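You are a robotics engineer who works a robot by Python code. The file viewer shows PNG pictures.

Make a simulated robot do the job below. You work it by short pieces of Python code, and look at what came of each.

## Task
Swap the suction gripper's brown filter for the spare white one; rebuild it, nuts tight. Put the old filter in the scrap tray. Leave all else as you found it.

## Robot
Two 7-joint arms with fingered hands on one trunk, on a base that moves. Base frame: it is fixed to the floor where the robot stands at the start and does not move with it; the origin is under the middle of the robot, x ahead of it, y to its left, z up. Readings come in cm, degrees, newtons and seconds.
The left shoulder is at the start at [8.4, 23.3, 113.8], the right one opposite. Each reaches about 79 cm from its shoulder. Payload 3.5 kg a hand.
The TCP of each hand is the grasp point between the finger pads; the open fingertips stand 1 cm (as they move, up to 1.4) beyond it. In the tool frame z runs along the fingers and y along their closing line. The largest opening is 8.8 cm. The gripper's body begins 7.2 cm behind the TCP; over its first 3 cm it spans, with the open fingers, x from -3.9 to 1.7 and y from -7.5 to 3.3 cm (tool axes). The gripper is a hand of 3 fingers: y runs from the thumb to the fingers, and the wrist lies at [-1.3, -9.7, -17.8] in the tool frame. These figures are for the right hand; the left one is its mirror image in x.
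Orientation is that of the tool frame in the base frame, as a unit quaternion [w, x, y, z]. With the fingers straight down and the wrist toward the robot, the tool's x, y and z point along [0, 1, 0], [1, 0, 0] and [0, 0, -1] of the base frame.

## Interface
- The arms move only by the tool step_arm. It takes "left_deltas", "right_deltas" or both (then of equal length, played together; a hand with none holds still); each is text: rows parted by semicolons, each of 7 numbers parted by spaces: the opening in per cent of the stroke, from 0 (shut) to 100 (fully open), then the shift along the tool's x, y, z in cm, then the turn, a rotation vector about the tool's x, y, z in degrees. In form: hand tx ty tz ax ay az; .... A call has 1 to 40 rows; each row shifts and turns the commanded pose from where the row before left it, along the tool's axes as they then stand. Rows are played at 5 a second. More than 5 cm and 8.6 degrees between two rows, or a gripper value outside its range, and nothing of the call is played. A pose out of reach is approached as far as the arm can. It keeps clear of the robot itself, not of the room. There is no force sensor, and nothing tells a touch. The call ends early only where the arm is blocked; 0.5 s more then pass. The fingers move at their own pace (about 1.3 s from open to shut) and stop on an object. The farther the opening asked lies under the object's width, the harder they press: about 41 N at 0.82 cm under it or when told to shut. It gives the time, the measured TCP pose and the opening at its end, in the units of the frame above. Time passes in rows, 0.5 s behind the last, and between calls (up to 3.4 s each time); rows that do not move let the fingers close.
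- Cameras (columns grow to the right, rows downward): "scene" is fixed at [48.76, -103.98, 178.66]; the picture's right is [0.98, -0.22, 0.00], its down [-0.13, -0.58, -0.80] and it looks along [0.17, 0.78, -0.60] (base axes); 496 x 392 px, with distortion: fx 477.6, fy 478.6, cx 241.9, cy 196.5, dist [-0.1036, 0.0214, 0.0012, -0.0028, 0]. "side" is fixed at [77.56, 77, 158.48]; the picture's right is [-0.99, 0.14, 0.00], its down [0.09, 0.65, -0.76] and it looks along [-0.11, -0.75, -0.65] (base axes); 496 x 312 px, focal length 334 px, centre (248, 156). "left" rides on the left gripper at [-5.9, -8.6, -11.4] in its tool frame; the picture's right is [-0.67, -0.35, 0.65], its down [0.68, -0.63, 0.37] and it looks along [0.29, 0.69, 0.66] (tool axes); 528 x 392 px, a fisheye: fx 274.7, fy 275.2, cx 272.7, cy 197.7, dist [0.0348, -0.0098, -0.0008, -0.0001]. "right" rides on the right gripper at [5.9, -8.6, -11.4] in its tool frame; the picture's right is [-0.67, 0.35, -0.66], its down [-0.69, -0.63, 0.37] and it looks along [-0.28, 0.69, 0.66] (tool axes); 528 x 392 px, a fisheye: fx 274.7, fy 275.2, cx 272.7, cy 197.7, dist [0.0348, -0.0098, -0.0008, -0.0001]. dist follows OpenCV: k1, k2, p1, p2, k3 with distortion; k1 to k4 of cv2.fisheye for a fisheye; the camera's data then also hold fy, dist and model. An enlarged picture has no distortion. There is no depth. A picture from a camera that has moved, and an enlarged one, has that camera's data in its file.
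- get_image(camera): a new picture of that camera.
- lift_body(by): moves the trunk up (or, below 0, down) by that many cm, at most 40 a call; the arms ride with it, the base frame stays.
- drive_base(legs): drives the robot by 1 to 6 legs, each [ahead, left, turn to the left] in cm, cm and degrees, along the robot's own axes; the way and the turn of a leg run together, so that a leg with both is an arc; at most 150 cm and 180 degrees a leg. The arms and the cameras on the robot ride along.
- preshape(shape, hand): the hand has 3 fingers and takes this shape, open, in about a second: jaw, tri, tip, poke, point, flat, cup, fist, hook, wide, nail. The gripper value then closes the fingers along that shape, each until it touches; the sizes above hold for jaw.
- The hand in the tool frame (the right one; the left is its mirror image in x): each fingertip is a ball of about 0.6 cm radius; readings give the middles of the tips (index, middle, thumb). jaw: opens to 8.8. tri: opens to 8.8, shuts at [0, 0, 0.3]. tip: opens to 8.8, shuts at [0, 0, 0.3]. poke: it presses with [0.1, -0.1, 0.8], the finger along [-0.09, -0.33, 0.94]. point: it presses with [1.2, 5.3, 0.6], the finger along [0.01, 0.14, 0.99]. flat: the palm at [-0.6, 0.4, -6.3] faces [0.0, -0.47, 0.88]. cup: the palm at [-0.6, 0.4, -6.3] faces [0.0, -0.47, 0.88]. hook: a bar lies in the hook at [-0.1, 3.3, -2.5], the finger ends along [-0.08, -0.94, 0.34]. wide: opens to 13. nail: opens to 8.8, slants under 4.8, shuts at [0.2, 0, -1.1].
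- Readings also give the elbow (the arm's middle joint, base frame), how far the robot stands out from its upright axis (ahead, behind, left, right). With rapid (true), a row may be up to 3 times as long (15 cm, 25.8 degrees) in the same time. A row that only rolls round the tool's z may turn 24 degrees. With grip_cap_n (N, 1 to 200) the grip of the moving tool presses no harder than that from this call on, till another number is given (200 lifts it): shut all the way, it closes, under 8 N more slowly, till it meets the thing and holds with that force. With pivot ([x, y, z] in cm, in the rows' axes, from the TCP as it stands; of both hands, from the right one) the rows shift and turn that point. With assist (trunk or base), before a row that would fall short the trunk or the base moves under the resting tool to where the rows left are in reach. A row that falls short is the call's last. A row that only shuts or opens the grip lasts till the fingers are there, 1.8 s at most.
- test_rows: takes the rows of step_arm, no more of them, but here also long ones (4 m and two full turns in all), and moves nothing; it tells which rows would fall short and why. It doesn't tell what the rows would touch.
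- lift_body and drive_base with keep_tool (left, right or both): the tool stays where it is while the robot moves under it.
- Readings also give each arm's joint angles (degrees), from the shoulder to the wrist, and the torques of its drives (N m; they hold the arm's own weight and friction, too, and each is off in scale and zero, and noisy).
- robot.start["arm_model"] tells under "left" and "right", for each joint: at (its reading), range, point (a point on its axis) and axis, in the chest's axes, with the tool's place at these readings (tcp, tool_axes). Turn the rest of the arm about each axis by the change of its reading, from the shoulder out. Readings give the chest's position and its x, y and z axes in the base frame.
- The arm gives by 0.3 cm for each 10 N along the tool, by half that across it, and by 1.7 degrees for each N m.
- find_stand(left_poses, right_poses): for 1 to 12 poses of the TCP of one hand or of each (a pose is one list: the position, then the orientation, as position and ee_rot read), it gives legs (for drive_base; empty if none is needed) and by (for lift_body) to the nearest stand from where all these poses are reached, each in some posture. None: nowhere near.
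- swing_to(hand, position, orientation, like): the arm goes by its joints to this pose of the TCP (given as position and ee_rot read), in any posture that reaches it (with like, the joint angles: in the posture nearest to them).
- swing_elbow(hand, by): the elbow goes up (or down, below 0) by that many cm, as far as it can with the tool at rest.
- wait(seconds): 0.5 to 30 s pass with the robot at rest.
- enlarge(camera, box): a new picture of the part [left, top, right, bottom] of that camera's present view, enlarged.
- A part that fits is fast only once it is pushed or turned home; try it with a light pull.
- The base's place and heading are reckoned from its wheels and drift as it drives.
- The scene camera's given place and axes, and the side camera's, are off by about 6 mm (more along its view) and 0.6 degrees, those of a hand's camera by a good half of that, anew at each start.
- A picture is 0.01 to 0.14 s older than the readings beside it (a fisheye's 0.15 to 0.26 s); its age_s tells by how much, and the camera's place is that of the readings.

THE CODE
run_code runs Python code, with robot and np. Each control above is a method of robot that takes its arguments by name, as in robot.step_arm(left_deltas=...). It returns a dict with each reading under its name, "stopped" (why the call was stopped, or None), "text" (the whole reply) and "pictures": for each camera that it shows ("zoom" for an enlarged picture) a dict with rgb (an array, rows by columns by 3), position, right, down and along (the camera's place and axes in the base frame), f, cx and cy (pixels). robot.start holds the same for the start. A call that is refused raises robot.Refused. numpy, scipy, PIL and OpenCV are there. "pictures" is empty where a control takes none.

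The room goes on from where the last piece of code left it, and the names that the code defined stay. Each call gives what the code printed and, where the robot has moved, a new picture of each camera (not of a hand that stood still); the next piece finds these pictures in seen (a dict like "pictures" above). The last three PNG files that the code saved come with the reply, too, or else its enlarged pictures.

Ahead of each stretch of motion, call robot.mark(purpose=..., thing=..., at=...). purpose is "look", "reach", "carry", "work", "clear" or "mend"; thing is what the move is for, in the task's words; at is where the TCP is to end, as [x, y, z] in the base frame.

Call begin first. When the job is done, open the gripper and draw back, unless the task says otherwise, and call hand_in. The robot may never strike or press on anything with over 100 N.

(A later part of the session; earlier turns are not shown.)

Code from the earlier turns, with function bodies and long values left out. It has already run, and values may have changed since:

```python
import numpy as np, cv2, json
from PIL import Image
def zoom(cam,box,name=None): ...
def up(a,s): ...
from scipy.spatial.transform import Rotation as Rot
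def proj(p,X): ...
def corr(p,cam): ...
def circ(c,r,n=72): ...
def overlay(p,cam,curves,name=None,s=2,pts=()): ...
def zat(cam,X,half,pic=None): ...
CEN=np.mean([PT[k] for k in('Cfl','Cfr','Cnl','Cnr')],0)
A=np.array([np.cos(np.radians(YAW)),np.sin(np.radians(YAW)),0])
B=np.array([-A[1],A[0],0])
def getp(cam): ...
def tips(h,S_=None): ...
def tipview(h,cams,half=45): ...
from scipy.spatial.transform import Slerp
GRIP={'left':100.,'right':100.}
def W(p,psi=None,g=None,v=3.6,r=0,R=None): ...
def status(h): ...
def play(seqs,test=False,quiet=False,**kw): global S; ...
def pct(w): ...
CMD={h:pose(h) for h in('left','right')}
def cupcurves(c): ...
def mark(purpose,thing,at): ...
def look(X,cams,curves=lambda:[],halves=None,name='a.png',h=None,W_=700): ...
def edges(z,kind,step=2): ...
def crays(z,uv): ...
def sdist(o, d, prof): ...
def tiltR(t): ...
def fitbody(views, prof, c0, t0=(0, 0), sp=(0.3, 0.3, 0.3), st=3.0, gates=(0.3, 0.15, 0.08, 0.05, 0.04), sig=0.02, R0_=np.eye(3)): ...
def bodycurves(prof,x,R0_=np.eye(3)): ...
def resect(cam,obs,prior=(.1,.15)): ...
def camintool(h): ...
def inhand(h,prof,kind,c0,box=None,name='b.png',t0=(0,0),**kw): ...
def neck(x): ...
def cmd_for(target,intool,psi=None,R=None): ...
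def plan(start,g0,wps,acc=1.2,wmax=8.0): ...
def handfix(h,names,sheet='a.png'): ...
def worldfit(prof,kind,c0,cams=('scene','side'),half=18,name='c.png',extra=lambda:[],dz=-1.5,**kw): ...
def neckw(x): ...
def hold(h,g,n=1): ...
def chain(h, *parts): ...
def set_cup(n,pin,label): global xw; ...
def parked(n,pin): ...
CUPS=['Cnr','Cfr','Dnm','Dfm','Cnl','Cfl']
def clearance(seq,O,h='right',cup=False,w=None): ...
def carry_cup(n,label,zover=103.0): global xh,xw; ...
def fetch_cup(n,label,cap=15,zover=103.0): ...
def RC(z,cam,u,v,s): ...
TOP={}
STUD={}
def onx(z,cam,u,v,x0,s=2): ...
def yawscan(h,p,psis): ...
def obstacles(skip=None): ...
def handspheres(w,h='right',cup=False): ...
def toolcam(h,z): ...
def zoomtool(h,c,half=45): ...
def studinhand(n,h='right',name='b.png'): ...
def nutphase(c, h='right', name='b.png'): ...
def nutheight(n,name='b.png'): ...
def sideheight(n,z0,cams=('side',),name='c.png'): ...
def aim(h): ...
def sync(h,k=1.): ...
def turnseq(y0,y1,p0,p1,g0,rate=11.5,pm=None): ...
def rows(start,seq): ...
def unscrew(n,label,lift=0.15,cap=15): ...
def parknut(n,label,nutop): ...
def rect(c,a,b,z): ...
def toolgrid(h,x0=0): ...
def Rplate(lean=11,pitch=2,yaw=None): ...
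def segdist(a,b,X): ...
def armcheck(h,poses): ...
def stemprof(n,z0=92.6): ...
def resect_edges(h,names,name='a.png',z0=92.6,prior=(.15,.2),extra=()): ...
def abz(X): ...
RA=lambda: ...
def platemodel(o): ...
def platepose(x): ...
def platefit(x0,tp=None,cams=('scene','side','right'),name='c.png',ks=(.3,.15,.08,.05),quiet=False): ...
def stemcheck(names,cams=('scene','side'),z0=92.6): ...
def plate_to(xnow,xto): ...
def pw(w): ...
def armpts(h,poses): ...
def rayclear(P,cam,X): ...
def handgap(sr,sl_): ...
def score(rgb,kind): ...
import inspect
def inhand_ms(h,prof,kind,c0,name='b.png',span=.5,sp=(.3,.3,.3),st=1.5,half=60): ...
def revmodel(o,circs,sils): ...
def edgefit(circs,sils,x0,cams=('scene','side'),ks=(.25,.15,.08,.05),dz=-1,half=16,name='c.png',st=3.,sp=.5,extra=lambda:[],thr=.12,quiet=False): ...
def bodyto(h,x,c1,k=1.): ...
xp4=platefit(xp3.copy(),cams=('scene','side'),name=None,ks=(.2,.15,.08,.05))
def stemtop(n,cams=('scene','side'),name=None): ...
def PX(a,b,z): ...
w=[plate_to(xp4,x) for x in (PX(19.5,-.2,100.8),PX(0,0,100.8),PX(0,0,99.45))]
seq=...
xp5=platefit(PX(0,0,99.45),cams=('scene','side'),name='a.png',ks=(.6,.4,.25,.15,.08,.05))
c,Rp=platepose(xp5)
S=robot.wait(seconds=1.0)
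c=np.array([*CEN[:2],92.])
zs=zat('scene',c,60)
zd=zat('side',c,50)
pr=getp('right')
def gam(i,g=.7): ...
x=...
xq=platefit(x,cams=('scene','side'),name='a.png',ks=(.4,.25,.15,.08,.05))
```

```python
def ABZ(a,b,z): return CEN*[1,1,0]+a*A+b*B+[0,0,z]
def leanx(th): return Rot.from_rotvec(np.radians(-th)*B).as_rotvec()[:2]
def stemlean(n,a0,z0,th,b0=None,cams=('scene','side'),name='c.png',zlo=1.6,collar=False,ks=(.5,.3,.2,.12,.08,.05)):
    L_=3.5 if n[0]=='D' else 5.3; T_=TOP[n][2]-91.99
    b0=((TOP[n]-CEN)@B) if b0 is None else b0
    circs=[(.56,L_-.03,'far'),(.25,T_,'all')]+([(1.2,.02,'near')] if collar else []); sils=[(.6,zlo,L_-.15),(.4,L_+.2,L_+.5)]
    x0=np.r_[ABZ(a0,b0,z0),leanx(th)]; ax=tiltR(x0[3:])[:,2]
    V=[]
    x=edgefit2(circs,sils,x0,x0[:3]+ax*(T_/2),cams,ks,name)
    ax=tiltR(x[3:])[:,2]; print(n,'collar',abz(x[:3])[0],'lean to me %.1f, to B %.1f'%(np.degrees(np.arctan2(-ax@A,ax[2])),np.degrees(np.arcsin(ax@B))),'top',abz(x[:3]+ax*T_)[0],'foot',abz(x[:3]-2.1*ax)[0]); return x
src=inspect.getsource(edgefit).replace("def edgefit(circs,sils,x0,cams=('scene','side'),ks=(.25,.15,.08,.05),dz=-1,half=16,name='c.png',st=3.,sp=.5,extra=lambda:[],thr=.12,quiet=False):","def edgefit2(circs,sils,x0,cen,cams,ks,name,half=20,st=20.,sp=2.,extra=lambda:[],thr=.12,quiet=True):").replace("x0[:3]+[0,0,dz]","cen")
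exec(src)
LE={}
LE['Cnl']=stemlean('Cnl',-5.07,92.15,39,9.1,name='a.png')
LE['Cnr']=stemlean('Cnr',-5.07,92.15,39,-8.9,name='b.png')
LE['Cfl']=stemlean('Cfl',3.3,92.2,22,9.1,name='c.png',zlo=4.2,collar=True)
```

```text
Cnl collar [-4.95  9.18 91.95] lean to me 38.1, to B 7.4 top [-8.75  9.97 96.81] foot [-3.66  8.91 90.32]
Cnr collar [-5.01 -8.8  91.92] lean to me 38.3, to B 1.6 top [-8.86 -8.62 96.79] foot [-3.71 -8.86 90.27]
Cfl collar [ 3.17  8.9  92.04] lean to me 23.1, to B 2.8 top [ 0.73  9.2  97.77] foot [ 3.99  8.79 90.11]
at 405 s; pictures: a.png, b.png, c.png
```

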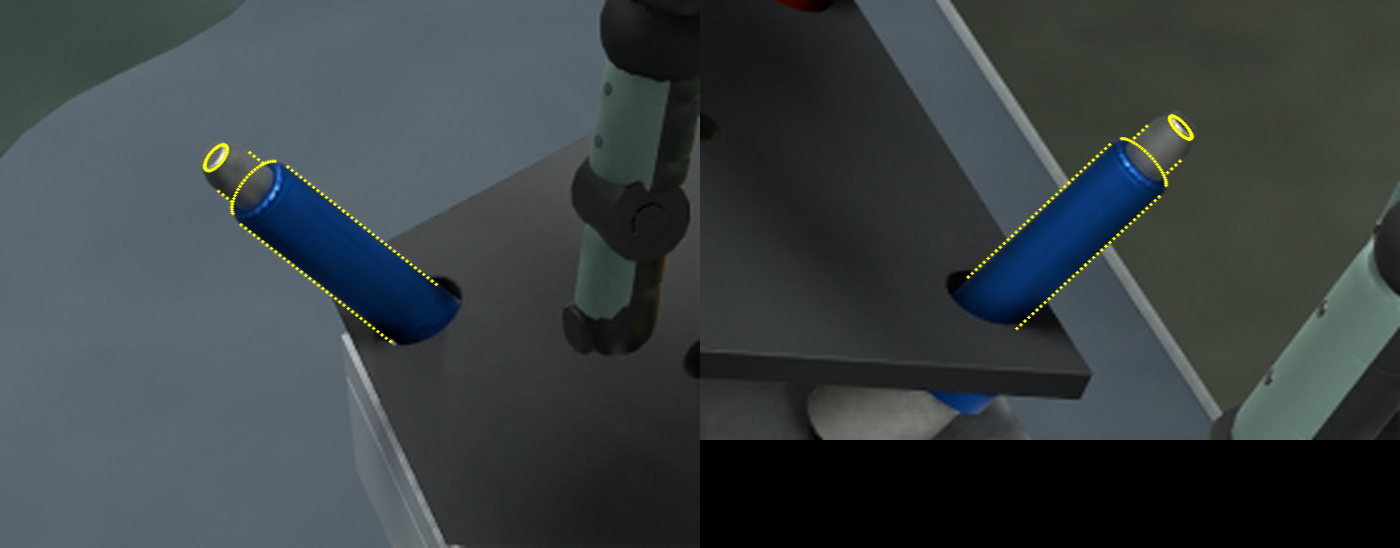

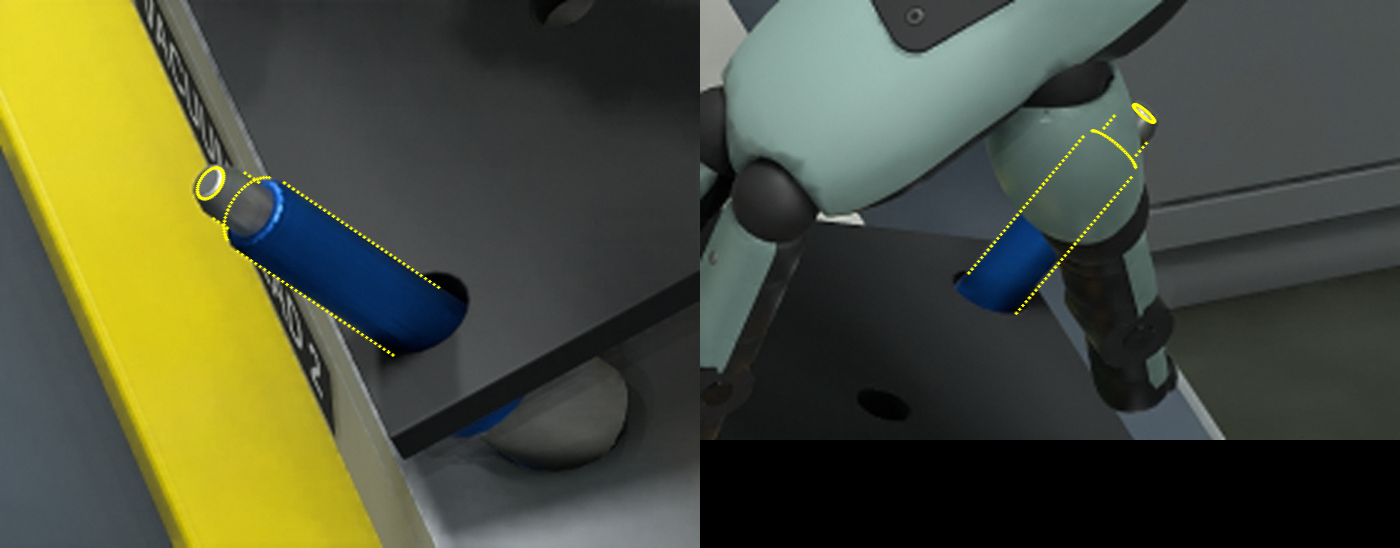

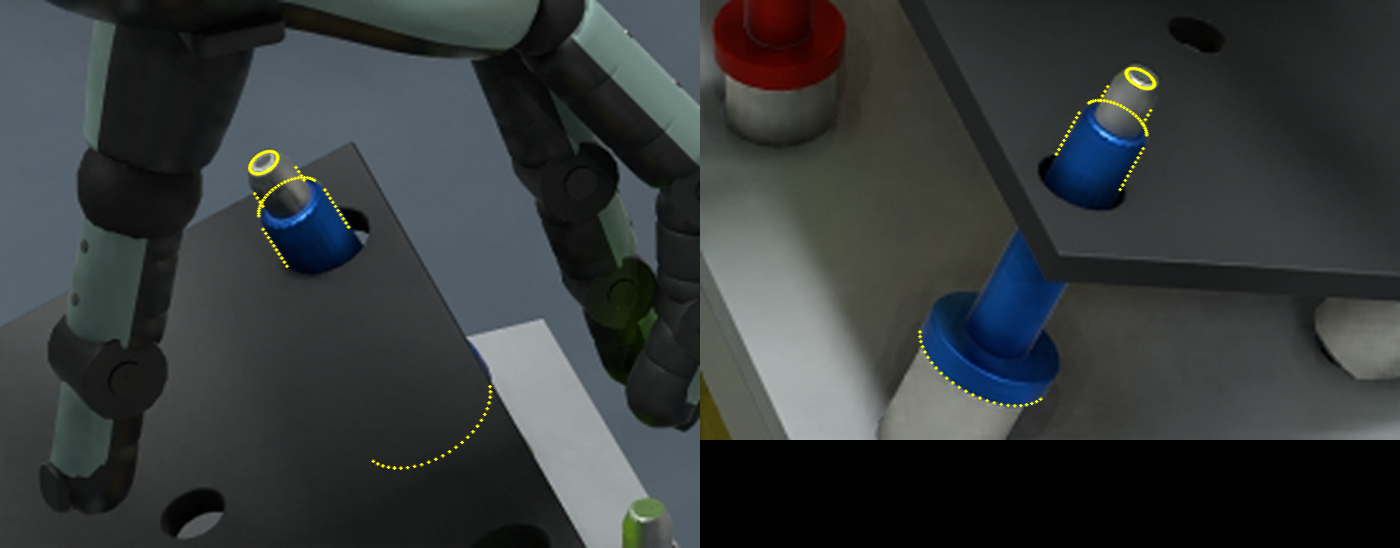

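```python
tl=[]
for cam,a,b in [('side',4,9),('side',-4,9),('scene',-4,-9),('scene',-5.5,0)]:
    z=zat(cam,ABZ(a-.4,b,91.2),11); z=dict(z,rgb=gam(z['rgb'],.65)); im=overlay(z,cam,[circ(ABZ(a if b else -4,b,90.6),1.08)],s=640/z['rgb'].shape[1]); tl.append(cv2.copyMakeBorder(im,0,510-im.shape[0],0,0,cv2.BORDER_CONSTANT))
Image.fromarray(np.vstack([np.hstack(tl[:2]),np.hstack(tl[2:])])).save('a.png')
pl=getp('left'); Image.fromarray(up(gam(pl['rgb']),2)).save('b.png')
u,v=proj(corr(pl,'left'),ABZ(-2,3,93))[0]; z=zoom('left',[int(u-65),max(0,int(v-65)),int(u+65),max(0,int(v-65))+130]); Image.fromarray(up(gam(z['rgb']),2)).save('c.png')
LE['Dnm']=stemlean('Dnm',-5.0,91.95,38,0.1,name=None)
```

```text
Dnm collar [-4.97  0.28 91.94] lean to me 38.3, to B 1.7 top [-7.71  0.41 95.41] foot [-3.67  0.21 90.29]
at 405 s; pictures: a.png, b.png, c.png
```

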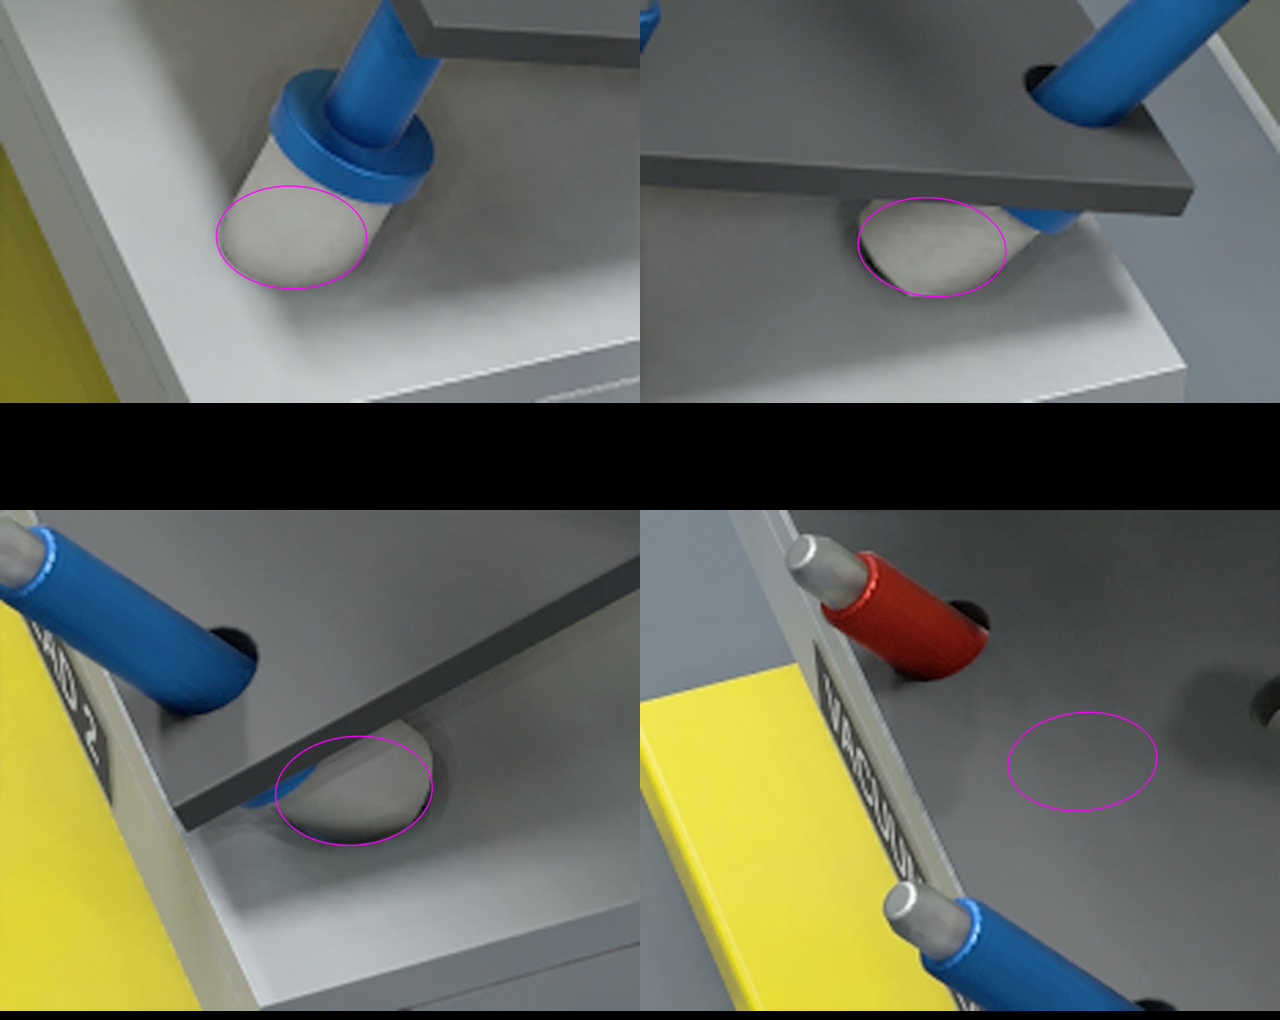

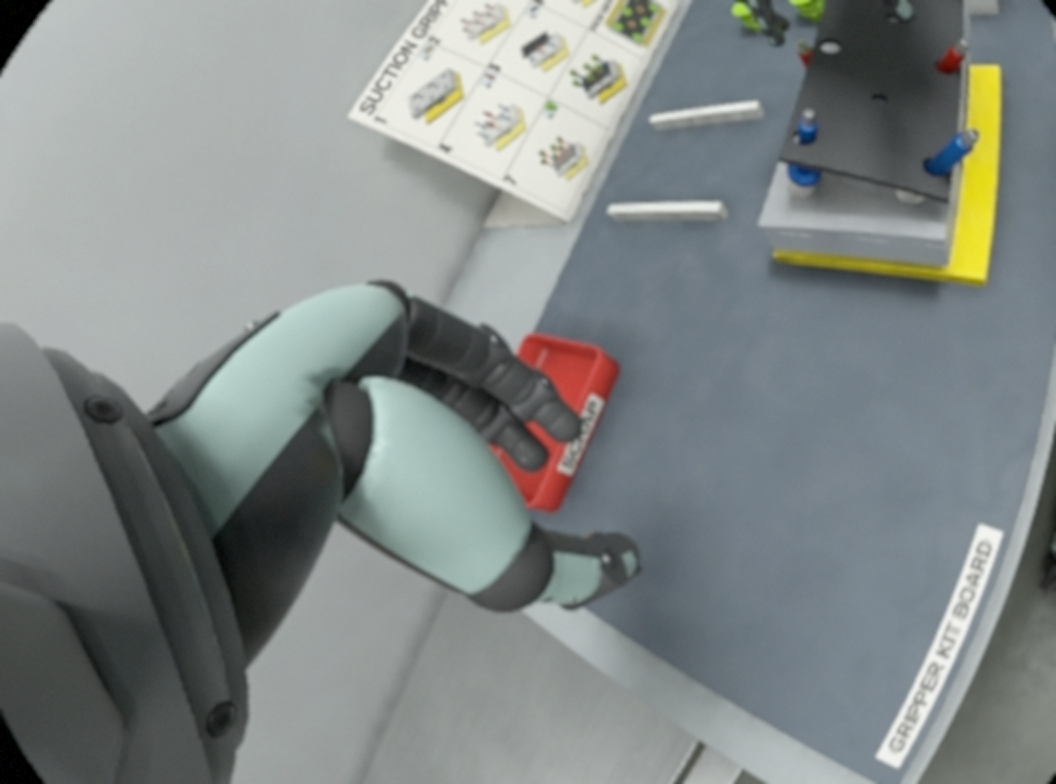

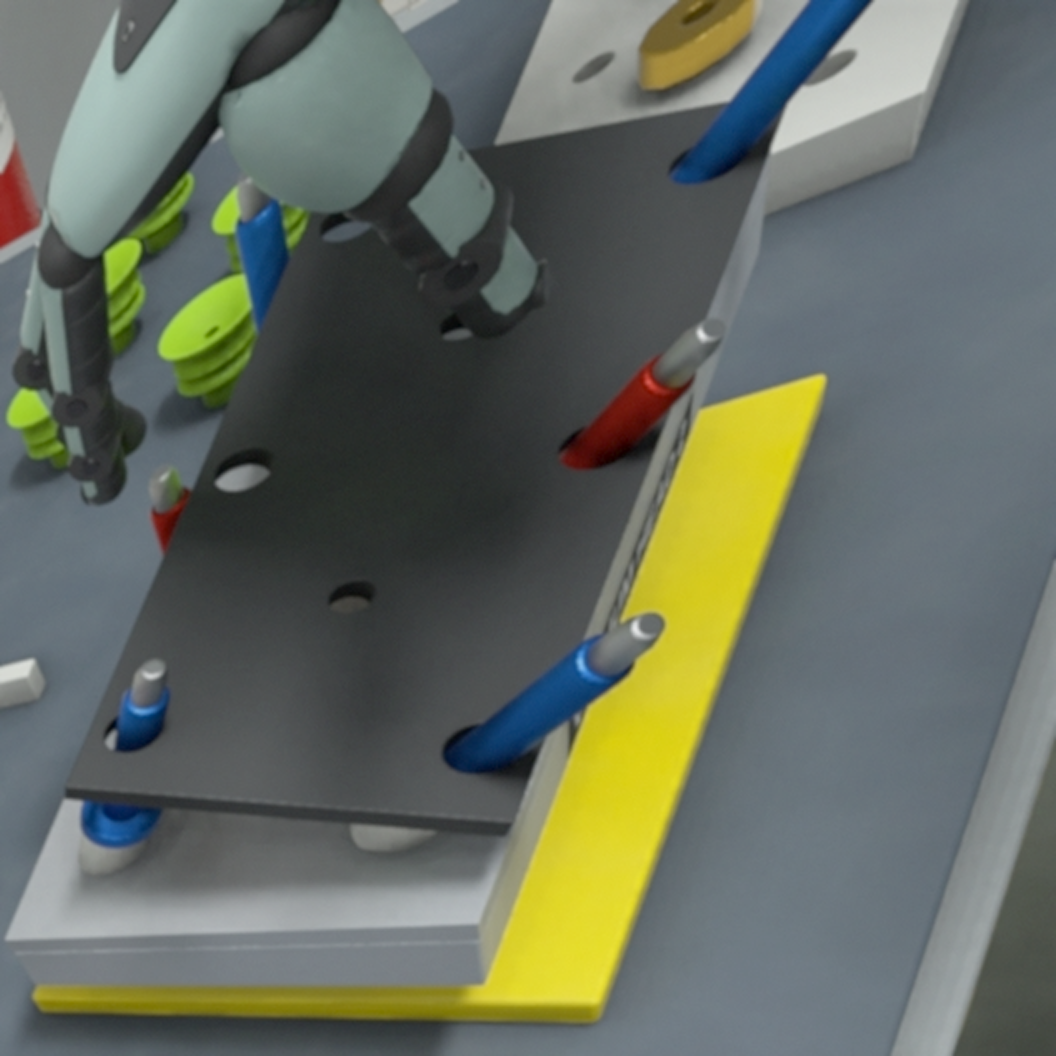

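```python
for h in('left','right'): print(h,[j['range'] for j in robot.start['arm_model'][h]['joints']] if 'joints' in robot.start['arm_model'][h] else robot.start['arm_model'][h])
print(abz(S['chest position']),S['left_joint angles'],S['right_joint angles'])
z=zat('scene',ABZ(0,-10,90),40); z2=zat('side',ABZ(0,10,90),36)
box=np.array([ABZ(a,b,90.6) for a,b in[(-6.5,-12.5),(6.5,-12.5),(6.5,12.5),(-6.5,12.5),(-6.5,-12.5)]])
i1=overlay(z,'scene',[box],s=1.4); i2=overlay(z2,'side',[box],s=1.4); Image.fromarray(np.vstack([i1,i2])).save('a.png')
```

```text
left {'at': [109.9, 66.71, -56.34, 108.04, 123.63, -119.25, 105.89], 'range': [[-66.0, 170.0], [-23.0, 147.0], [-147.0, 147.0], [2.0, 144.0], [-164.0, 164.0], [-164.0, 164.0], [-172.0, 172.0]], 'point': [[3.63, 17.33, 0.07], [5.49, 23.28, 2.62], [10.99, 29.26, 6.58], [25.0, 41.08, 17.38], [28.83, 33.98, 22.58], [32.64, 16.44, 30.02], [36.68, 16.44, 26.28]], 'axis': [[0.0009, -0.9554, -0.2953], [-0.3433, -0.2776, 0.8972], [-0.6091, -0.6614, -0.4377], [0.682, -0.1551, -0.7147], [-0.1963, 0.9026, -0.3832], [-0.9332, 0.2363, -0.2708], [-0.7332, 0.0005, 0.68]], 'slides': [False, False, False, False, False, False, False], 'tcp': [45.32, 15.16, 14.23], 'tool_axes': [[-0.0005, 1.0, -0.0012], [0.9843, 0.0007, 0.1763], [0.1763, -0.0011, -0.9843]]}
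right {'at': [107.03, 85.42, -53.39, 128.36, -125.17, 113.46, -147.67], 'range': [[-66.0, 170.0], [-23.0, 147.0], [-147.0, 147.0], [2.0, 144.0], [-164.0, 164.0], [-164.0, 164.0], [-172.0, 172.0]], 'point': [[3.62, -17.27, 0.08], [5.52, -23.25, 2.55], [8.71, -30.97, 5.98], [17.71, -47.5, 15.9], [21.31, -39.94, 20.59], [25.21, -21.74, 26.17], [29.24, -21.74, 22.43]], 'axis': [[-0.001, -0.9553, 0.2958], [0.2958, -0.2828, -0.9124], [0.3533, -0.855, 0.3796], [-0.7668, -0.0322, 0.6411], [0.201, 0.9365, 0.2874], [0.0514, 0.7317, -0.6797], [0.7327, -0.0001, -0.6805]], 'slides': [False, False, False, False, False, False, False], 'tcp': [37.87, -20.47, 10.37], 'tool_axes': [[0.0001, 1.0, 0.0], [0.9845, -0.0001, 0.1757], [0.1757, 0.0, -0.9845]]}
[[-44.48   2.85 112.23]] [57.1, 105.6, -27.4, 121.9, 125.7, -71.5, 32.1] [131.1, 37.3, -105.7, 111.8, -124.2, 83.6, -103.5]
at 405 s; pictures: a.png
```

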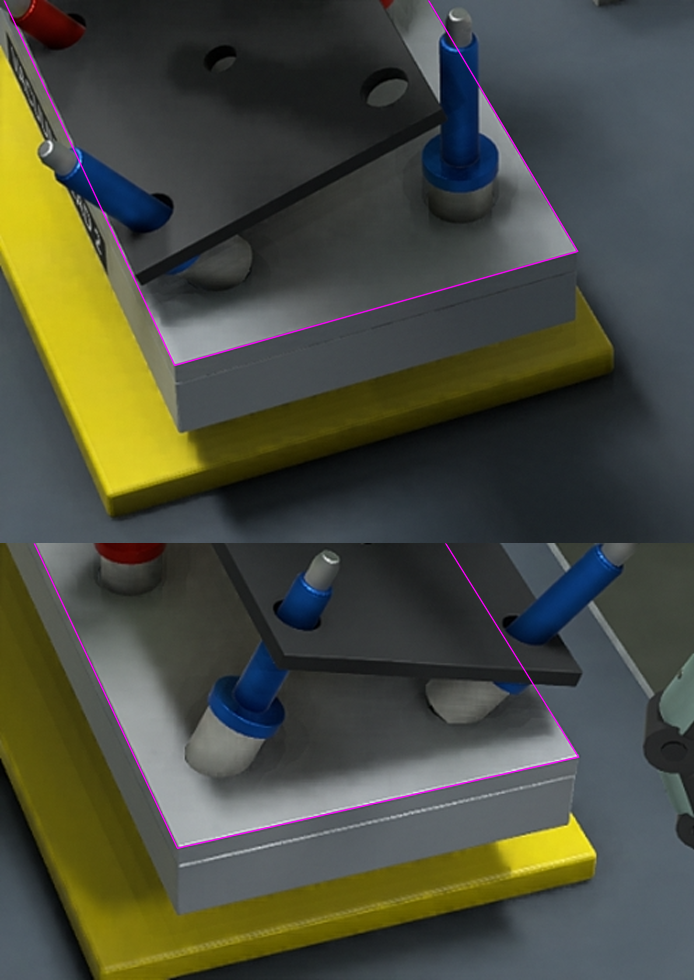

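```python
def endR(h,gamma,under='fingers',yaw=0):
    s=1 if h=='right' else -1; c_,s_=np.cos(np.radians(gamma)),np.sin(np.radians(gamma))
    z=np.array([0,s*c_,-s_]); y=np.array([0,-s*s_,-c_])*(1 if under=='fingers' else -1); R=np.c_[np.cross(y,z),y,z]
    return Rot.from_rotvec([0,0,np.radians(-s*yaw)]).as_matrix()@R
def endpose(h,x,gamma=33,under='fingers',out=0,a=.1,yaw=0,dn=0):
    c,Rp=platepose(x); s=-1 if h=='right' else 1; Rl=endR(h,gamma,under,yaw); cen=np.array([a,s*(9.3+out),-.25+dn])
    return c+Rp@(cen-Rl@[0,-.03,.33]),Rp@Rl
X1=np.array([-1.75,0.1,96.3,-7,-16,0]); X2=np.array([-.15,0,96.3,-7,-16,0]); X3=np.array([0,0,93.1,0,0,0])
for under in('fingers','thumb'):
  for h in('right','left'):
    s=-1 if h=='right' else 1
    pre=endpose(h,xq,33,under,out=5); pre=(pre[0]+[0,0,8],pre[1]); P=[pre,endpose(h,xq,33,under,out=3),endpose(h,xq,33,under),endpose(h,X2,33,under),endpose(h,X3,33,under),endpose(h,X3,33,under,out=3)]
    print(under,h,'turn',np.degrees(Rot.from_matrix(pre[1]@CMD[h][1].T).magnitude()).round(0)); armcheck(h,P)
    pts,q,e=armpts(h,P[:3]); print('   rays',[rayclear(pts,cam,ABZ(a,b,95)) for cam in('scene','side') for a,b in[(-4,-9),(4,-9),(0,0),(-4,9),(4,9)]])
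    r=robot.test_rows(**{h+'_deltas':rows(CMD[h],[(p,R,30) for p,R in P])}); print('   ',r['text'][:400])
```

```text
fingers right turn 101.0
[ 62.3 -18.4 102.5] [104.  91. -87. 129. -98.  63. -50.] 0.0 elbow [ 43. -54. 123.] wrist [ 57. -29. 119.] forearm axis to barbs (np.float64(26.0), 'Cnr')
[ 62.  -16.4  94.5] [  96.   84.  -92.  131. -113.   53.  -36.] 0.0 elbow [ 47. -52. 120.] wrist [ 57. -27. 111.] forearm axis to barbs (np.float64(18.8), 'Cnr')
[ 61.5 -13.5  94.5] [  97.   78.  -91.  130. -117.   55.  -29.] 0.0 elbow [ 49. -50. 120.] wrist [ 56. -24. 111.] forearm axis to barbs (np.float64(16.9), 'Cnr')
[ 63.3 -13.4  97.4] [ 105.   75.  -91.  125. -110.   67.  -38.] 0.01 elbow [ 50. -48. 122.] wrist [ 58. -22. 115.] forearm axis to barbs (np.float64(18.9), 'Cnr')
[ 63.6 -13.4  93. ] [ 96.  71. -90. 112. -90.  66. -53.] 0.02 elbow [ 51. -48. 119.] wrist [ 64. -23. 111.] forearm axis to barbs (np.float64(16.5), 'Cnr')
[ 64.1 -16.4  93. ] [ 95.  75. -91. 112. -89.  67. -59.] 0.0 elbow [ 50. -50. 119.] wrist [ 64. -26. 111.] forearm axis to barbs (np.float64(18.5), 'Cnr')
   rays [np.float64(1.3), np.float64(5.6), np.float64(3.0), np.float64(4.9), np.float64(6.9), np.float64(7.9), np.float64(11.2), np.float64(16.3), np.float64(24.5), np.float64(25.7)]
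    every row is in reach
right fingertips at the last pose, as now bent (base frame): [[64.9, -18.4, 88.9], [63.5, -18.6, 88.9], [63.7, -13.6, 96.6]]
fingers left turn 119.0
[ 57.7  10.4 102.5] [ 132.   80. -117.  129.  113.  -49.  169.] 0.02 elbow [ 32.  39. 129.] wrist [ 49.  19. 119.] forearm axis to barbs (np.float64(26.4), 'Cnl')
[58.   8.4 94.5] [ 140.   58. -144.  126.   99.  -16.  169.] 1.02 elbow [ 38.  31. 133.] wrist [ 51.  17. 111.] forearm axis to barbs (np.float64(19.5), 'Cnl')
[58.5  5.5 94.5] [ 142.   50. -144.  124.  104.  -12.  169.] 1.33 elbow [ 39.  27. 134.] wrist [ 52.  14. 112.] forearm axis to barbs (np.float64(17.5), 'Cnl')
[60.6  5.4 95.1] [ 135.   55. -139.  122.  105.  -11.  164.] 0.01 elbow [ 39.  30. 132.] wrist [ 53.  16. 111.] forearm axis to barbs (np.float64(17.4), 'Cnl')
[60.5  5.5 93. ] [ 124.   56. -123.  110.  138.  -42.  151.] 0.0 elbow [ 41.  32. 127.] wrist [ 58.  15. 111.] forearm axis to barbs (np.float64(16.5), 'Cnl')
[60.1  8.5 93. ] [ 123.   61. -124.  111.  138.  -43.  148.] 0.0 elbow [ 40.  34. 127.] wrist [ 57.  18. 111.] forearm axis to barbs (np.float64(18.5), 'Cnl')
   rays [np.float64(25.0), np.float64(26.3), np.float64(16.8), np.float64(8.3), np.float64(11.5), np.float64(11.8), np.float64(16.4), np.float64(9.8), np.float64(2.7), np.float64(9.7)]
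    left hand would fall short: row 2, 3 (row 2: joint 3, 7 at its end (1 is at the shoulder); short by 2.1 cm and 0.0 degrees; another posture of the arm reaches the last pose; with assist the robot looks for a place from which the rows are in reach)
left fingertips at the last pose, as now bent (base frame): [[60.4, 9.4, 90.8], [58.9, 9.3, 90.8], [60.3, 6.9, 94.8]]
thumb right turn 116.0
[ 62.3 -18.4 102.5] [  58.   82.  -60.  103. -151.  -69. -109.] 0.0 elbow [ 44. -55. 111.] wrist [ 66. -38. 104.] forearm axis to barbs (np.float64(26.4), 'Cnr')
[ 62.  -16.4  94.5] [  53.   73.  -63.   99. -155.  -68. -117.] 0.01 elbow [ 46. -54. 107.] wrist [ 66. -36.  96.] forearm axis to barbs (np.float64(23.7), 'Cnr')
[ 61.5 -13.4  94.5] [  55.   71.  -64.  101. -158.  -61. -119.] 0.0 elbow [ 47. -53. 106.] wrist [ 65. -33.  96.] forearm axis to barbs (np.float64(20.7), 'Cnr')
[ 63.3 -13.4  97.4] [  65.   74.  -69.  102. -161.  -57. -110.] 0.01 elbow [ 48. -53. 110.] wrist [ 67. -33. 102.] forearm axis to barbs (np.float64(21.0), 'Cfr')
[ 63.6 -13.4  93.1] [  60.   67.  -71.   92. -152.  -66. -102.] 0.01 elbow [ 49. -51. 106.] wrist [ 68. -33.  95.] forearm axis to barbs (np.float64(21.3), 'Cfr')
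[ 64.1 -16.4  93.1] [  59.   69.  -71.   89. -150.  -72. -100.] 0.0 elbow [ 48. -52. 107.] wrist [ 69. -36.  95.] forearm axis to barbs (np.float64(24.2), 'Cfr')
   rays [np.float64(4.8), np.float64(6.2), np.float64(9.6), np.float64(15.4), np.float64(14.6), np.float64(8.4), np.float64(10.8), np.float64(17.4), np.float64(26.2), np.float64(27.0)]
    every row is in reach
right fingertips at the last pose, as now bent (base frame): [[63.2, -13.7, 96.5], [64.6, -13.4, 96.5], [64.5, -18.6, 89.0]]
thumb left turn 90.0
[ 57.7  10.4 102.6] [ 35.  53. -15. 106. 161. -68. -69.] 0.01 elbow [29. 40. 96.] wrist [ 55.  30. 104.] forearm axis to barbs (np.float64(26.9), 'Cnl')
[58.   8.4 94.6] [ 31.  45. -20. 101. 157. -71. -78.] 0.01 elbow [28. 37. 92.] wrist [55. 28. 96.] forearm axis to barbs (np.float64(24.2), 'Cnl')
[58.5  5.4 94.6] [ 33.  42. -23. 102. 152. -66. -77.] 0.0 elbow [30. 36. 92.] wrist [56. 25. 96.] forearm axis to barbs (np.float64(21.3), 'Cnl')
[60.6  5.4 95.1] [ 35.  38. -22.  93. 160. -71. -79.] 0.0 elbow [31. 34. 91.] wrist [58. 26. 95.] forearm axis to barbs (np.float64(21.2), 'Cfl')
[60.5  5.5 93.1] [ 38.  43. -28.  93. 158. -65. -66.] 0.01 elbow [32. 36. 93.] wrist [59. 26. 95.] forearm axis to barbs (np.float64(21.2), 'Cfl')
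[60.1  8.4 93.1] [ 36.  45. -25.  92. 161. -70. -65.] 0.0 elbow [31. 37. 93.] wrist [58. 29. 95.] forearm axis to barbs (np.float64(24.2), 'Cfl')
   rays [np.float64(26.8), np.float64(27.6), np.float64(18.0), np.float64(9.0), np.float64(11.2), np.float64(15.1), np.float64(18.3), np.float64(11.7), np.float64(4.6), np.float64(9.6)]
    every row is in reach
left fingertips at the last pose, as now bent (base frame): [[59.8, 6.8, 94.5], [61.3, 7.0, 94.7], [59.8, 9.5, 90.8]]
at 405 s; pictures: scene, side
```

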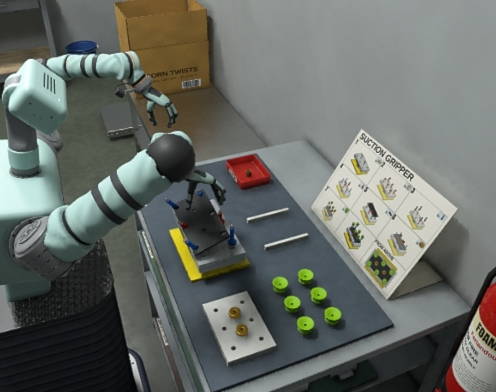

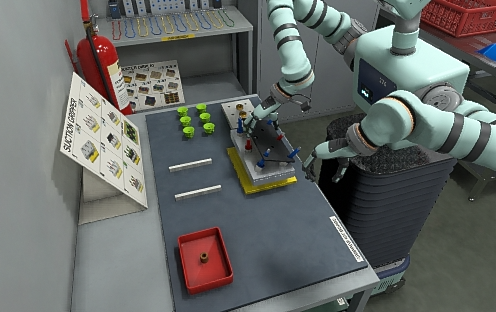

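```python
def handdense(w,h):
    C,r=handspheres(w,h); ch=[[0,3,4,5,6],[1,7,8,9,10],[2,11,12,13]]; X=[];Rr=[];N=[]
    for k,c in enumerate(ch):
        for i,j in zip(c[:-1],c[1:]):
            for t in np.linspace(0,1,5)[:-1]: X.append(C[i]+(C[j]-C[i])*t); Rr.append(r[i]+(r[j]-r[i])*t); N.append('imt'[k]+str(i))
        X.append(C[c[-1]]); Rr.append(r[c[-1]]); N.append('imt'[k]+'b')
    sx=1 if h=='right' else -1
    for p,rr,nm in [(C[14],2.5,'cam'),(C[15],5,'wrist'),([-1*sx,-2,-9],3.5,'palm'),([-1.2*sx,-5.5,-13],4.2,'palm2'),([3*sx,-9,-14],1.5,'mount')]: X.append(p); Rr.append(rr); N.append(nm)
    return np.array(X,float),np.array(Rr),N
def boxd(X,c,R,half):
    d=np.abs((X-c)@R)-half; return np.linalg.norm(np.clip(d,0,None),axis=1)+np.clip(d.max(1),None,0)
def capd(X,a,b):
    t=np.clip((X-a)@(b-a)/((b-a)@(b-a)),0,1); return np.linalg.norm(a+t[:,None]*(b-a)-X,axis=1)
def stemsnow():
    D={}
    for n in CUPS:
        x=LE.get(n); x=np.r_[TOP[n][:2],91.99,0,0] if x is None else x; D[n]=(x[:3],tiltR(x[3:])[:,2],TOP[n][2]-91.99)
    return D
def clear3(seq,h,xpl=None,wk=.088,st=None,start=None,w=None):
    res={}; prev=start or (CMD[h][0],CMD[h][1],GRIP[h]); st=st or stemsnow()
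    for i,s in enumerate(seq):
        sl=Slerp([0,1],Rot.from_matrix([prev[1],s[1]]))
        for f in(.5,1):
            p=prev[0]+(s[0]-prev[0])*f; C,r,N=handdense(w or max(prev[2]+(s[2]-prev[2])*f,0)*wk,h); X=p+C@sl(f).as_matrix().T; D={}
            for n,(c,ax,L_) in st.items():
                D[n]=np.minimum.reduce([capd(X,c,c+ax*(L_-.4))-.6,capd(X,c-1.2*ax,c-.3*ax)-1.15,capd(X,c+.2*ax,c+.3*ax)-1.25])
            for k in 'LR': D['stud'+k]=capd(X,STUD[k]-[0,0,4],STUD[k]-[0,0,.2])-.37
            D['head']=boxd(X,ABZ(0,0,87),RA(),np.array([6.5,12.5,3.6])); D['low']=X[:,2]-86.8
            if xpl is not None: c,Rp=platepose(xpl); D['plate']=boxd(X,c-Rp[:,2]*.25,Rp,np.array([5.2,11,.25]))
            for n,d in D.items():
                d=d-r; j=d.argmin()
                if n not in res or d[j]<res[n][0]: res[n]=(round(float(d[j]),2),i,N[j])
        prev=s
    return dict(sorted(res.items(),key=lambda t:t[1][0])[:5])
GAM=33; WO=2.1
def E(h,x,**k): return endpose(h,x,GAM,'thumb',**k)
SEQ={}
p,R=CMD['right']; e1=E('right',xq,out=8,dn=.15); e2=E('right',xq,out=3.6,dn=.15)
mid=Slerp([0,1],Rot.from_matrix([R,e1[1]]))
SEQ['right']=plan(CMD['right'],100.,[W(p+[0,0,3.5],v=2,r=(2,4)),W(ABZ(-1,-19,103),R=mid(.55).as_matrix(),g=55,r=(5,4)),W(e1[0]+[0,0,.6],R=e1[1],g=pct(WO),r=(2,2)),W(e2[0],v=1.2)])
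e1=E('left',xq,out=8,dn=.15); e2=E('left',xq,out=3.6,dn=.15)
SEQ['left']=plan(CMD['left'],GRIP['left'],[W(e1[0]+[0,0,.6],R=e1[1],g=pct(WO),r=(4,2)),W(e2[0],v=1.2)])
for h in SEQ:
    print(h,len(SEQ[h]),clear3(SEQ[h],h,xq,start=(*CMD[h],100. if h=='right' else GRIP[h])))
    ins=[(*E(h,xq,out=o,dn=.15),pct(WO)) for o in(3,2,1,.5,0)]; print('  slide in',clear3(ins,h,xq,start=SEQ[h][-1]))
    print('  closed',clear3([(*E(h,xq),pct(.75))],h,xq,start=(*E(h,xq),pct(.75))))
    print('  seated',clear3([(*E(h,X3),pct(.75))],h,X3,start=(*E(h,X3),pct(.75)),st={n:(np.r_[TOP[n][:2],91.99],np.array([0,0,1.]),TOP[n][2]-91.99) for n in CUPS}))
    full=SEQ[h]+ins[-1:]+[(*E(h,x),0.) for x in(X1,X2,X3)]
    print('  ',robot.test_rows(**{h+'_deltas':rows(CMD[h],full)})['text'][:300])
    armcheck(h,[(s[0],s[1]) for s in SEQ[h][1::3]])
```

```text
right 22 {'plate': (0.91, 21, 'i0'), 'Dfm': (1.91, 0, 'm1'), 'head': (2.05, 21, 't2'), 'low': (2.5, 21, 'cam'), 'Cnr': (3.09, 21, 'i0')}
  slide in {'plate': (0.24, 4, 't2'), 'Cnr': (1.84, 4, 't2'), 'head': (1.85, 2, 't2'), 'low': (2.5, 1, 'cam'), 'studR': (3.19, 4, 'm1')}
  closed {'plate': (-0.14, 0, 'i0'), 'Cnr': (1.81, 0, 'i0'), 'head': (2.17, 0, 't11'), 'low': (2.36, 0, 'cam'), 'studR': (3.21, 0, 'm1')}
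  seated {'plate': (-0.14, 0, 'i0'), 'head': (0.64, 0, 't11'), 'Cfr': (1.35, 0, 'm7'), 'Cnr': (1.9, 0, 'i0'), 'low': (2.75, 0, 'cam')}
   every row is in reach
right fingertips at the last pose, as now bent (base frame): [[62.7, -10.7, 96.5], [64.0, -10.5, 96.5], [64.0, -15.6, 88.9]]
[ 62.   -3.2 101.6] [ 133.   40. -105.  111. -121.   84. -108.] 0.0 elbow [ 52. -29. 132.] wrist [ 53.  -3. 120.] forearm axis to barbs (np.float64(23.0), 'Cnl')
[ 62.6  -8.7 102.5] [ 131.   60. -107.  130. -138.   70. -106.] 0.0 elbow [ 50. -40. 131.] wrist [ 52. -14. 119.] forearm axis to barbs (np.float64(22.1), 'Cnr')
[ 63.4 -16.1 102.8] [ 121.   89. -110.  139. -150.   38. -113.] 0.0 elbow [ 44. -53. 126.] wrist [ 53. -27. 116.] forearm axis to barbs (np.float64(23.5), 'Cnr')
[ 63.8 -21.6 101.8] [ 101.  103. -104.  131. -153.   -8. -114.] 0.02 elbow [ 38. -57. 122.] wrist [ 56. -38. 111.] forearm axis to barbs (np.float64(27.8), 'Cnr')
[ 63.4 -22.1  99.2] [  85.   97.  -99.  116. -137.  -45. -127.] 0.0 elbow [ 41. -57. 119.] wrist [ 60. -41. 105.] forearm axis to barbs (np.float64(28.7), 'Cnr')
[ 62.8 -21.3  96.1] [  78.   84.  -98.   99. -133.  -76. -127.] 0.0 elbow [ 46. -54. 115.] wrist [ 65. -41.  99.] forearm axis to barbs (np.float64(28.5), 'Cnr')
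[ 62.3 -19.   94.9] [  77.   79.  -97.   97. -134.  -78. -129.] 0.0 elbow [ 48. -53. 113.] wrist [ 66. -39.  97.] forearm axis to barbs (np.float64(26.3), 'Cnr')
left 18 {'plate': (0.91, 17, 'i0'), 'head': (2.35, 17, 't2'), 'low': (2.58, 17, 'cam'), 'Cfl': (2.78, 17, 'm1'), 'Cnl': (3.18, 17, 'i0')}
  slide in {'plate': (0.24, 4, 't2'), 'Cfl': (1.27, 4, 'm1'), 'head': (1.88, 1, 't2'), 'Cnl': (1.97, 4, 't2'), 'low': (2.57, 0, 'cam')}
  closed {'plate': (-0.14, 0, 'i0'), 'Cfl': (1.15, 0, 'm7'), 'Cnl': (1.79, 0, 'i0'), 'head': (2.2, 0, 't11'), 'low': (2.43, 0, 'cam')}
  seated {'plate': (-0.14, 0, 'i0'), 'head': (0.64, 0, 't11'), 'Cfl': (1.33, 0, 'm7'), 'Cnl': (1.91, 0, 'i0'), 'low': (2.75, 0, 'cam')}
   every row is in reach
left fingertips at the last pose, as now bent (base frame): [[60.2, 3.8, 94.5], [61.7, 4.1, 94.7], [60.3, 6.5, 90.8]]
[ 54.2  26.8 107. ] [ 52. 107. -28. 123. 125. -59.  22.] 0.01 elbow [ 19.  45. 122.] wrist [ 45.  33. 124.] forearm axis to barbs (np.float64(40.3), 'Cnl')
[ 55.   23.2 103.8] [ 43. 109. -33. 125. 143. -31. -26.] 0.0 elbow [ 18.  45. 121.] wrist [ 45.  34. 117.] forearm axis to barbs (np.float64(37.5), 'Cnl')
[ 55.9  19.4 100.6] [ 26.  91. -21. 120. 161. -35. -64.] 0.0 elbow [ 20.  46. 112.] wrist [ 47.  35. 109.] forearm axis to barbs (np.float64(34.4), 'Cnl')
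[56.7 15.6 97.3] [ 26.  64. -16. 108. 161. -60. -73.] 0.0 elbow [24. 43. 99.] wrist [ 51.  35. 102.] forearm axis to barbs (np.float64(31.1), 'Cnl')
[57.2 13.1 95.6] [ 28.  46. -11.  99. 161. -81. -72.] 0.0 elbow [27. 38. 92.] wrist [55. 33. 98.] forearm axis to barbs (np.float64(28.9), 'Cnl')
[57.7  9.8 94.8] [ 29.  43. -14. 100. 156. -76. -73.] 0.0 elbow [28. 36. 91.] wrist [55. 30. 97.] forearm axis to barbs (np.float64(25.7), 'Cnl')
at 405 s; pictures: scene, side
```

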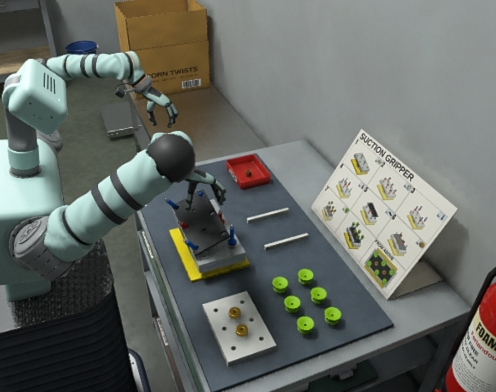

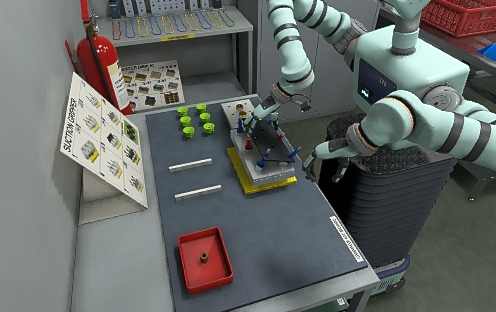

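```python
WO=2.4
for h in SEQ: SEQ[h]=[(p,R,max(g,pct(WO))) for p,R,g in SEQ[h]]
mark('mend','black plate: reach both its ends after the slip',E('right',xq)[0])
S=robot.preshape(shape='jaw',hand='right'); GRIP['right']=100.; print(S['right_width'],S['right_position'],S['stopped'])
play(SEQ)
xq2=platefit(xq.copy(),cams=('scene','side'),name=None,ks=(.25,.15,.08,.05))
c,Rp=platepose(xq2)
for h in SEQ: print(h,[(Rp.T@(t-c)).round(2) for t in tips(h)],'aim-cmd',(aim(h)-CMD[h][0]).round(2))
Image.fromarray(np.hstack([up(gam(getp(h)['rgb']),1.5) for h in('left','right')])).save('a.png')
```

```text
8.67 [61.72, -2.62, 98.76] None
right t 411.1 p [ 62.   -16.94  94.66] yaw 125.5 err [-0.014  0.072 -0.008] [-0.04  0.37  0.43] w 2.32 tips [[0.56, 1.81, 0.31], [-0.95, 1.85, 0.26], [0.1, -1.72, 0.31]] 
   q [91.4, 75.0, -116.2, 99.8, -122.8, -78.5, -137.8] tau [10.42, 6.71, 4.1, 0.39, 0.51, -0.08, 0.16] chest z 112.08 stopped None
left t 411.1 p [57.79  8.76 94.73] yaw -107.3 err [-0.063 -0.218  0.025] [ 0.24  0.13 -0.29] w 2.62 tips [[-0.53, 1.85, 0.28], [1.0, 1.78, 0.33], [0.04, -1.86, 0.17]] 
   q [28.6, 40.1, -12.6, 101.6, 152.3, -77.1, -69.6] tau [11.05, 3.78, 4.33, 3.39, 0.68, 0.36, -0.09] chest z 112.08 stopped None
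plate A,B,z [-2.088  0.283 94.555] turns [  0.05 -18.77  -0.18] inliers 607 1036
right [array([ -0.47, -11.85,   1.46]), array([  1.04, -11.86,   1.51]), array([ -0.02, -13.76,  -1.51])] aim-cmd [ 0.04  0.03 -0.13]
left [array([-0.52, 11.72,  1.56]), array([ 1.01, 11.7 ,  1.47]), array([ 0.06, 13.83, -1.49])] aim-cmd [-0.05 -0.12 -0.13]
at 411 s; pictures: scene, right, left, side, a.png
```

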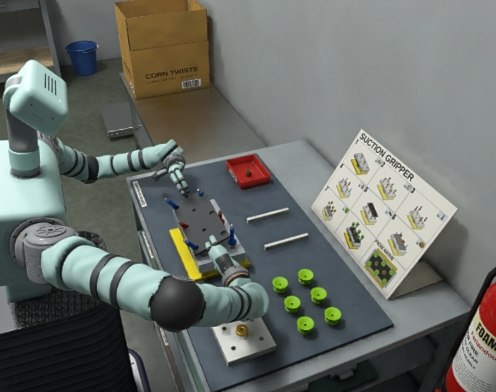

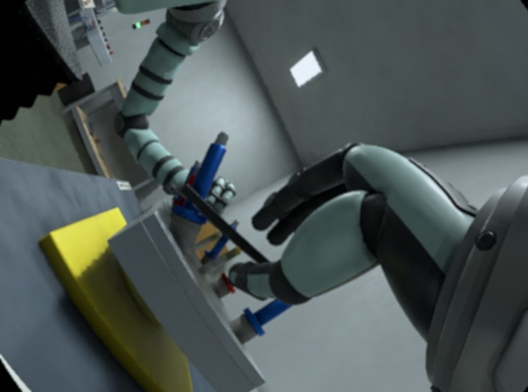

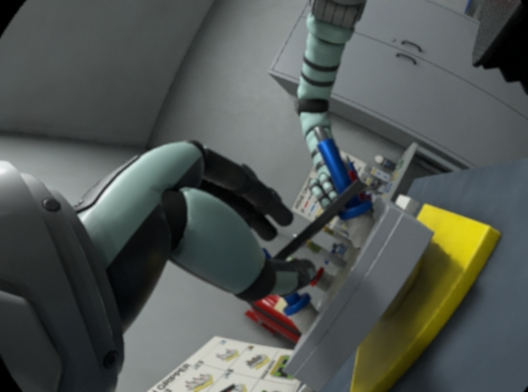

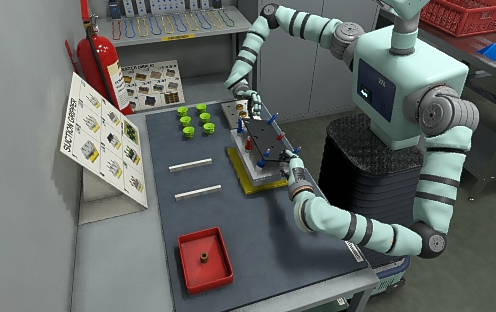

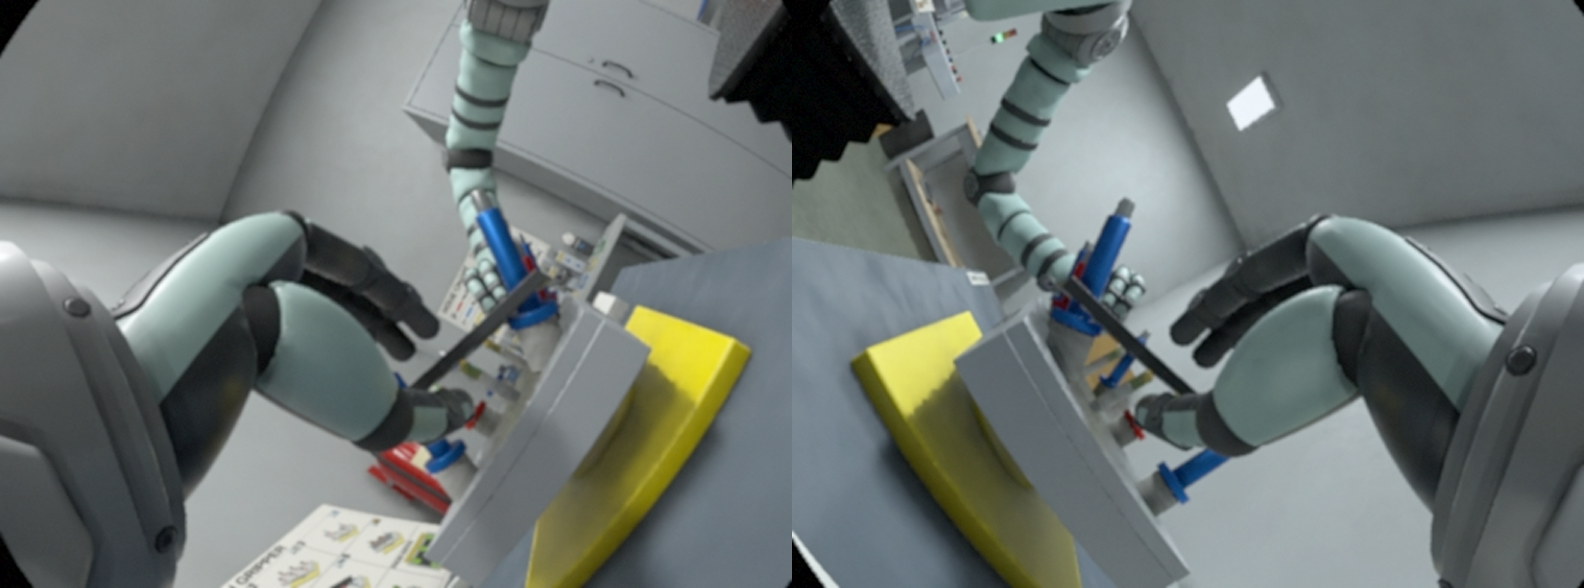

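```python
def platewire(x):
    c,Rp=platepose(x); C=np.array([[5.2,11],[5.2,-11],[-5.2,-11],[-5.2,11],[5.2,11]]); out=[]
    for z in(0,-.5):
        P=np.vstack([np.linspace([*C[i],z],[*C[i+1],z],12) for i in range(4)]); out.append(c+P@Rp.T)
    return out
def handview(x,name='a.png',half=62,cen=None,s=1.45):
    ims=[]
    for h in('left','right'):
        p,R=CMD[h]; cz=[0,0,1.5] if cen is None else cen; z=zoomtool(h,cz,half); q=toolcam(h,z); im=up(gam(z['rgb']),s).copy(); o=q['position']
        for Wr in platewire(x):
            P=(Wr-p)@R; P=P[(P-o)@q['along']>2]
            for u,v in (proj(q,P)+.5)*s-.5:
                if abs(u)<3000 and abs(v)<3000: cv2.circle(im,(int(u*16),int(v*16)),24,(255,0,255),-1,cv2.LINE_AA,4)
        for t in S[h+'_fingertips']:
            t=np.array(t); d=(t-o)/np.linalg.norm(t-o); a=np.cross(d,[0,0,1.]); a/=np.linalg.norm(a); b=np.cross(d,a); th=np.linspace(0,2*np.pi,40)
            cv2.polylines(im,[np.round(((proj(q,t+.6*(np.cos(th)[:,None]*a+np.sin(th)[:,None]*b))+.5)*s-.5)*16).astype(np.int32)],False,(0,255,255),1,cv2.LINE_AA,4)
        ims.append(im)
    Image.fromarray(np.hstack(ims)).save(name)
handview(xq2,cen=[1*0,0,2.5])
Image.fromarray(np.hstack([tipview(h,['scene','side']) for h in('left','right')])[:,:]).resize((1584,558)).save('b.png')
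```

```text
at 411 s; pictures: a.png, b.png
```

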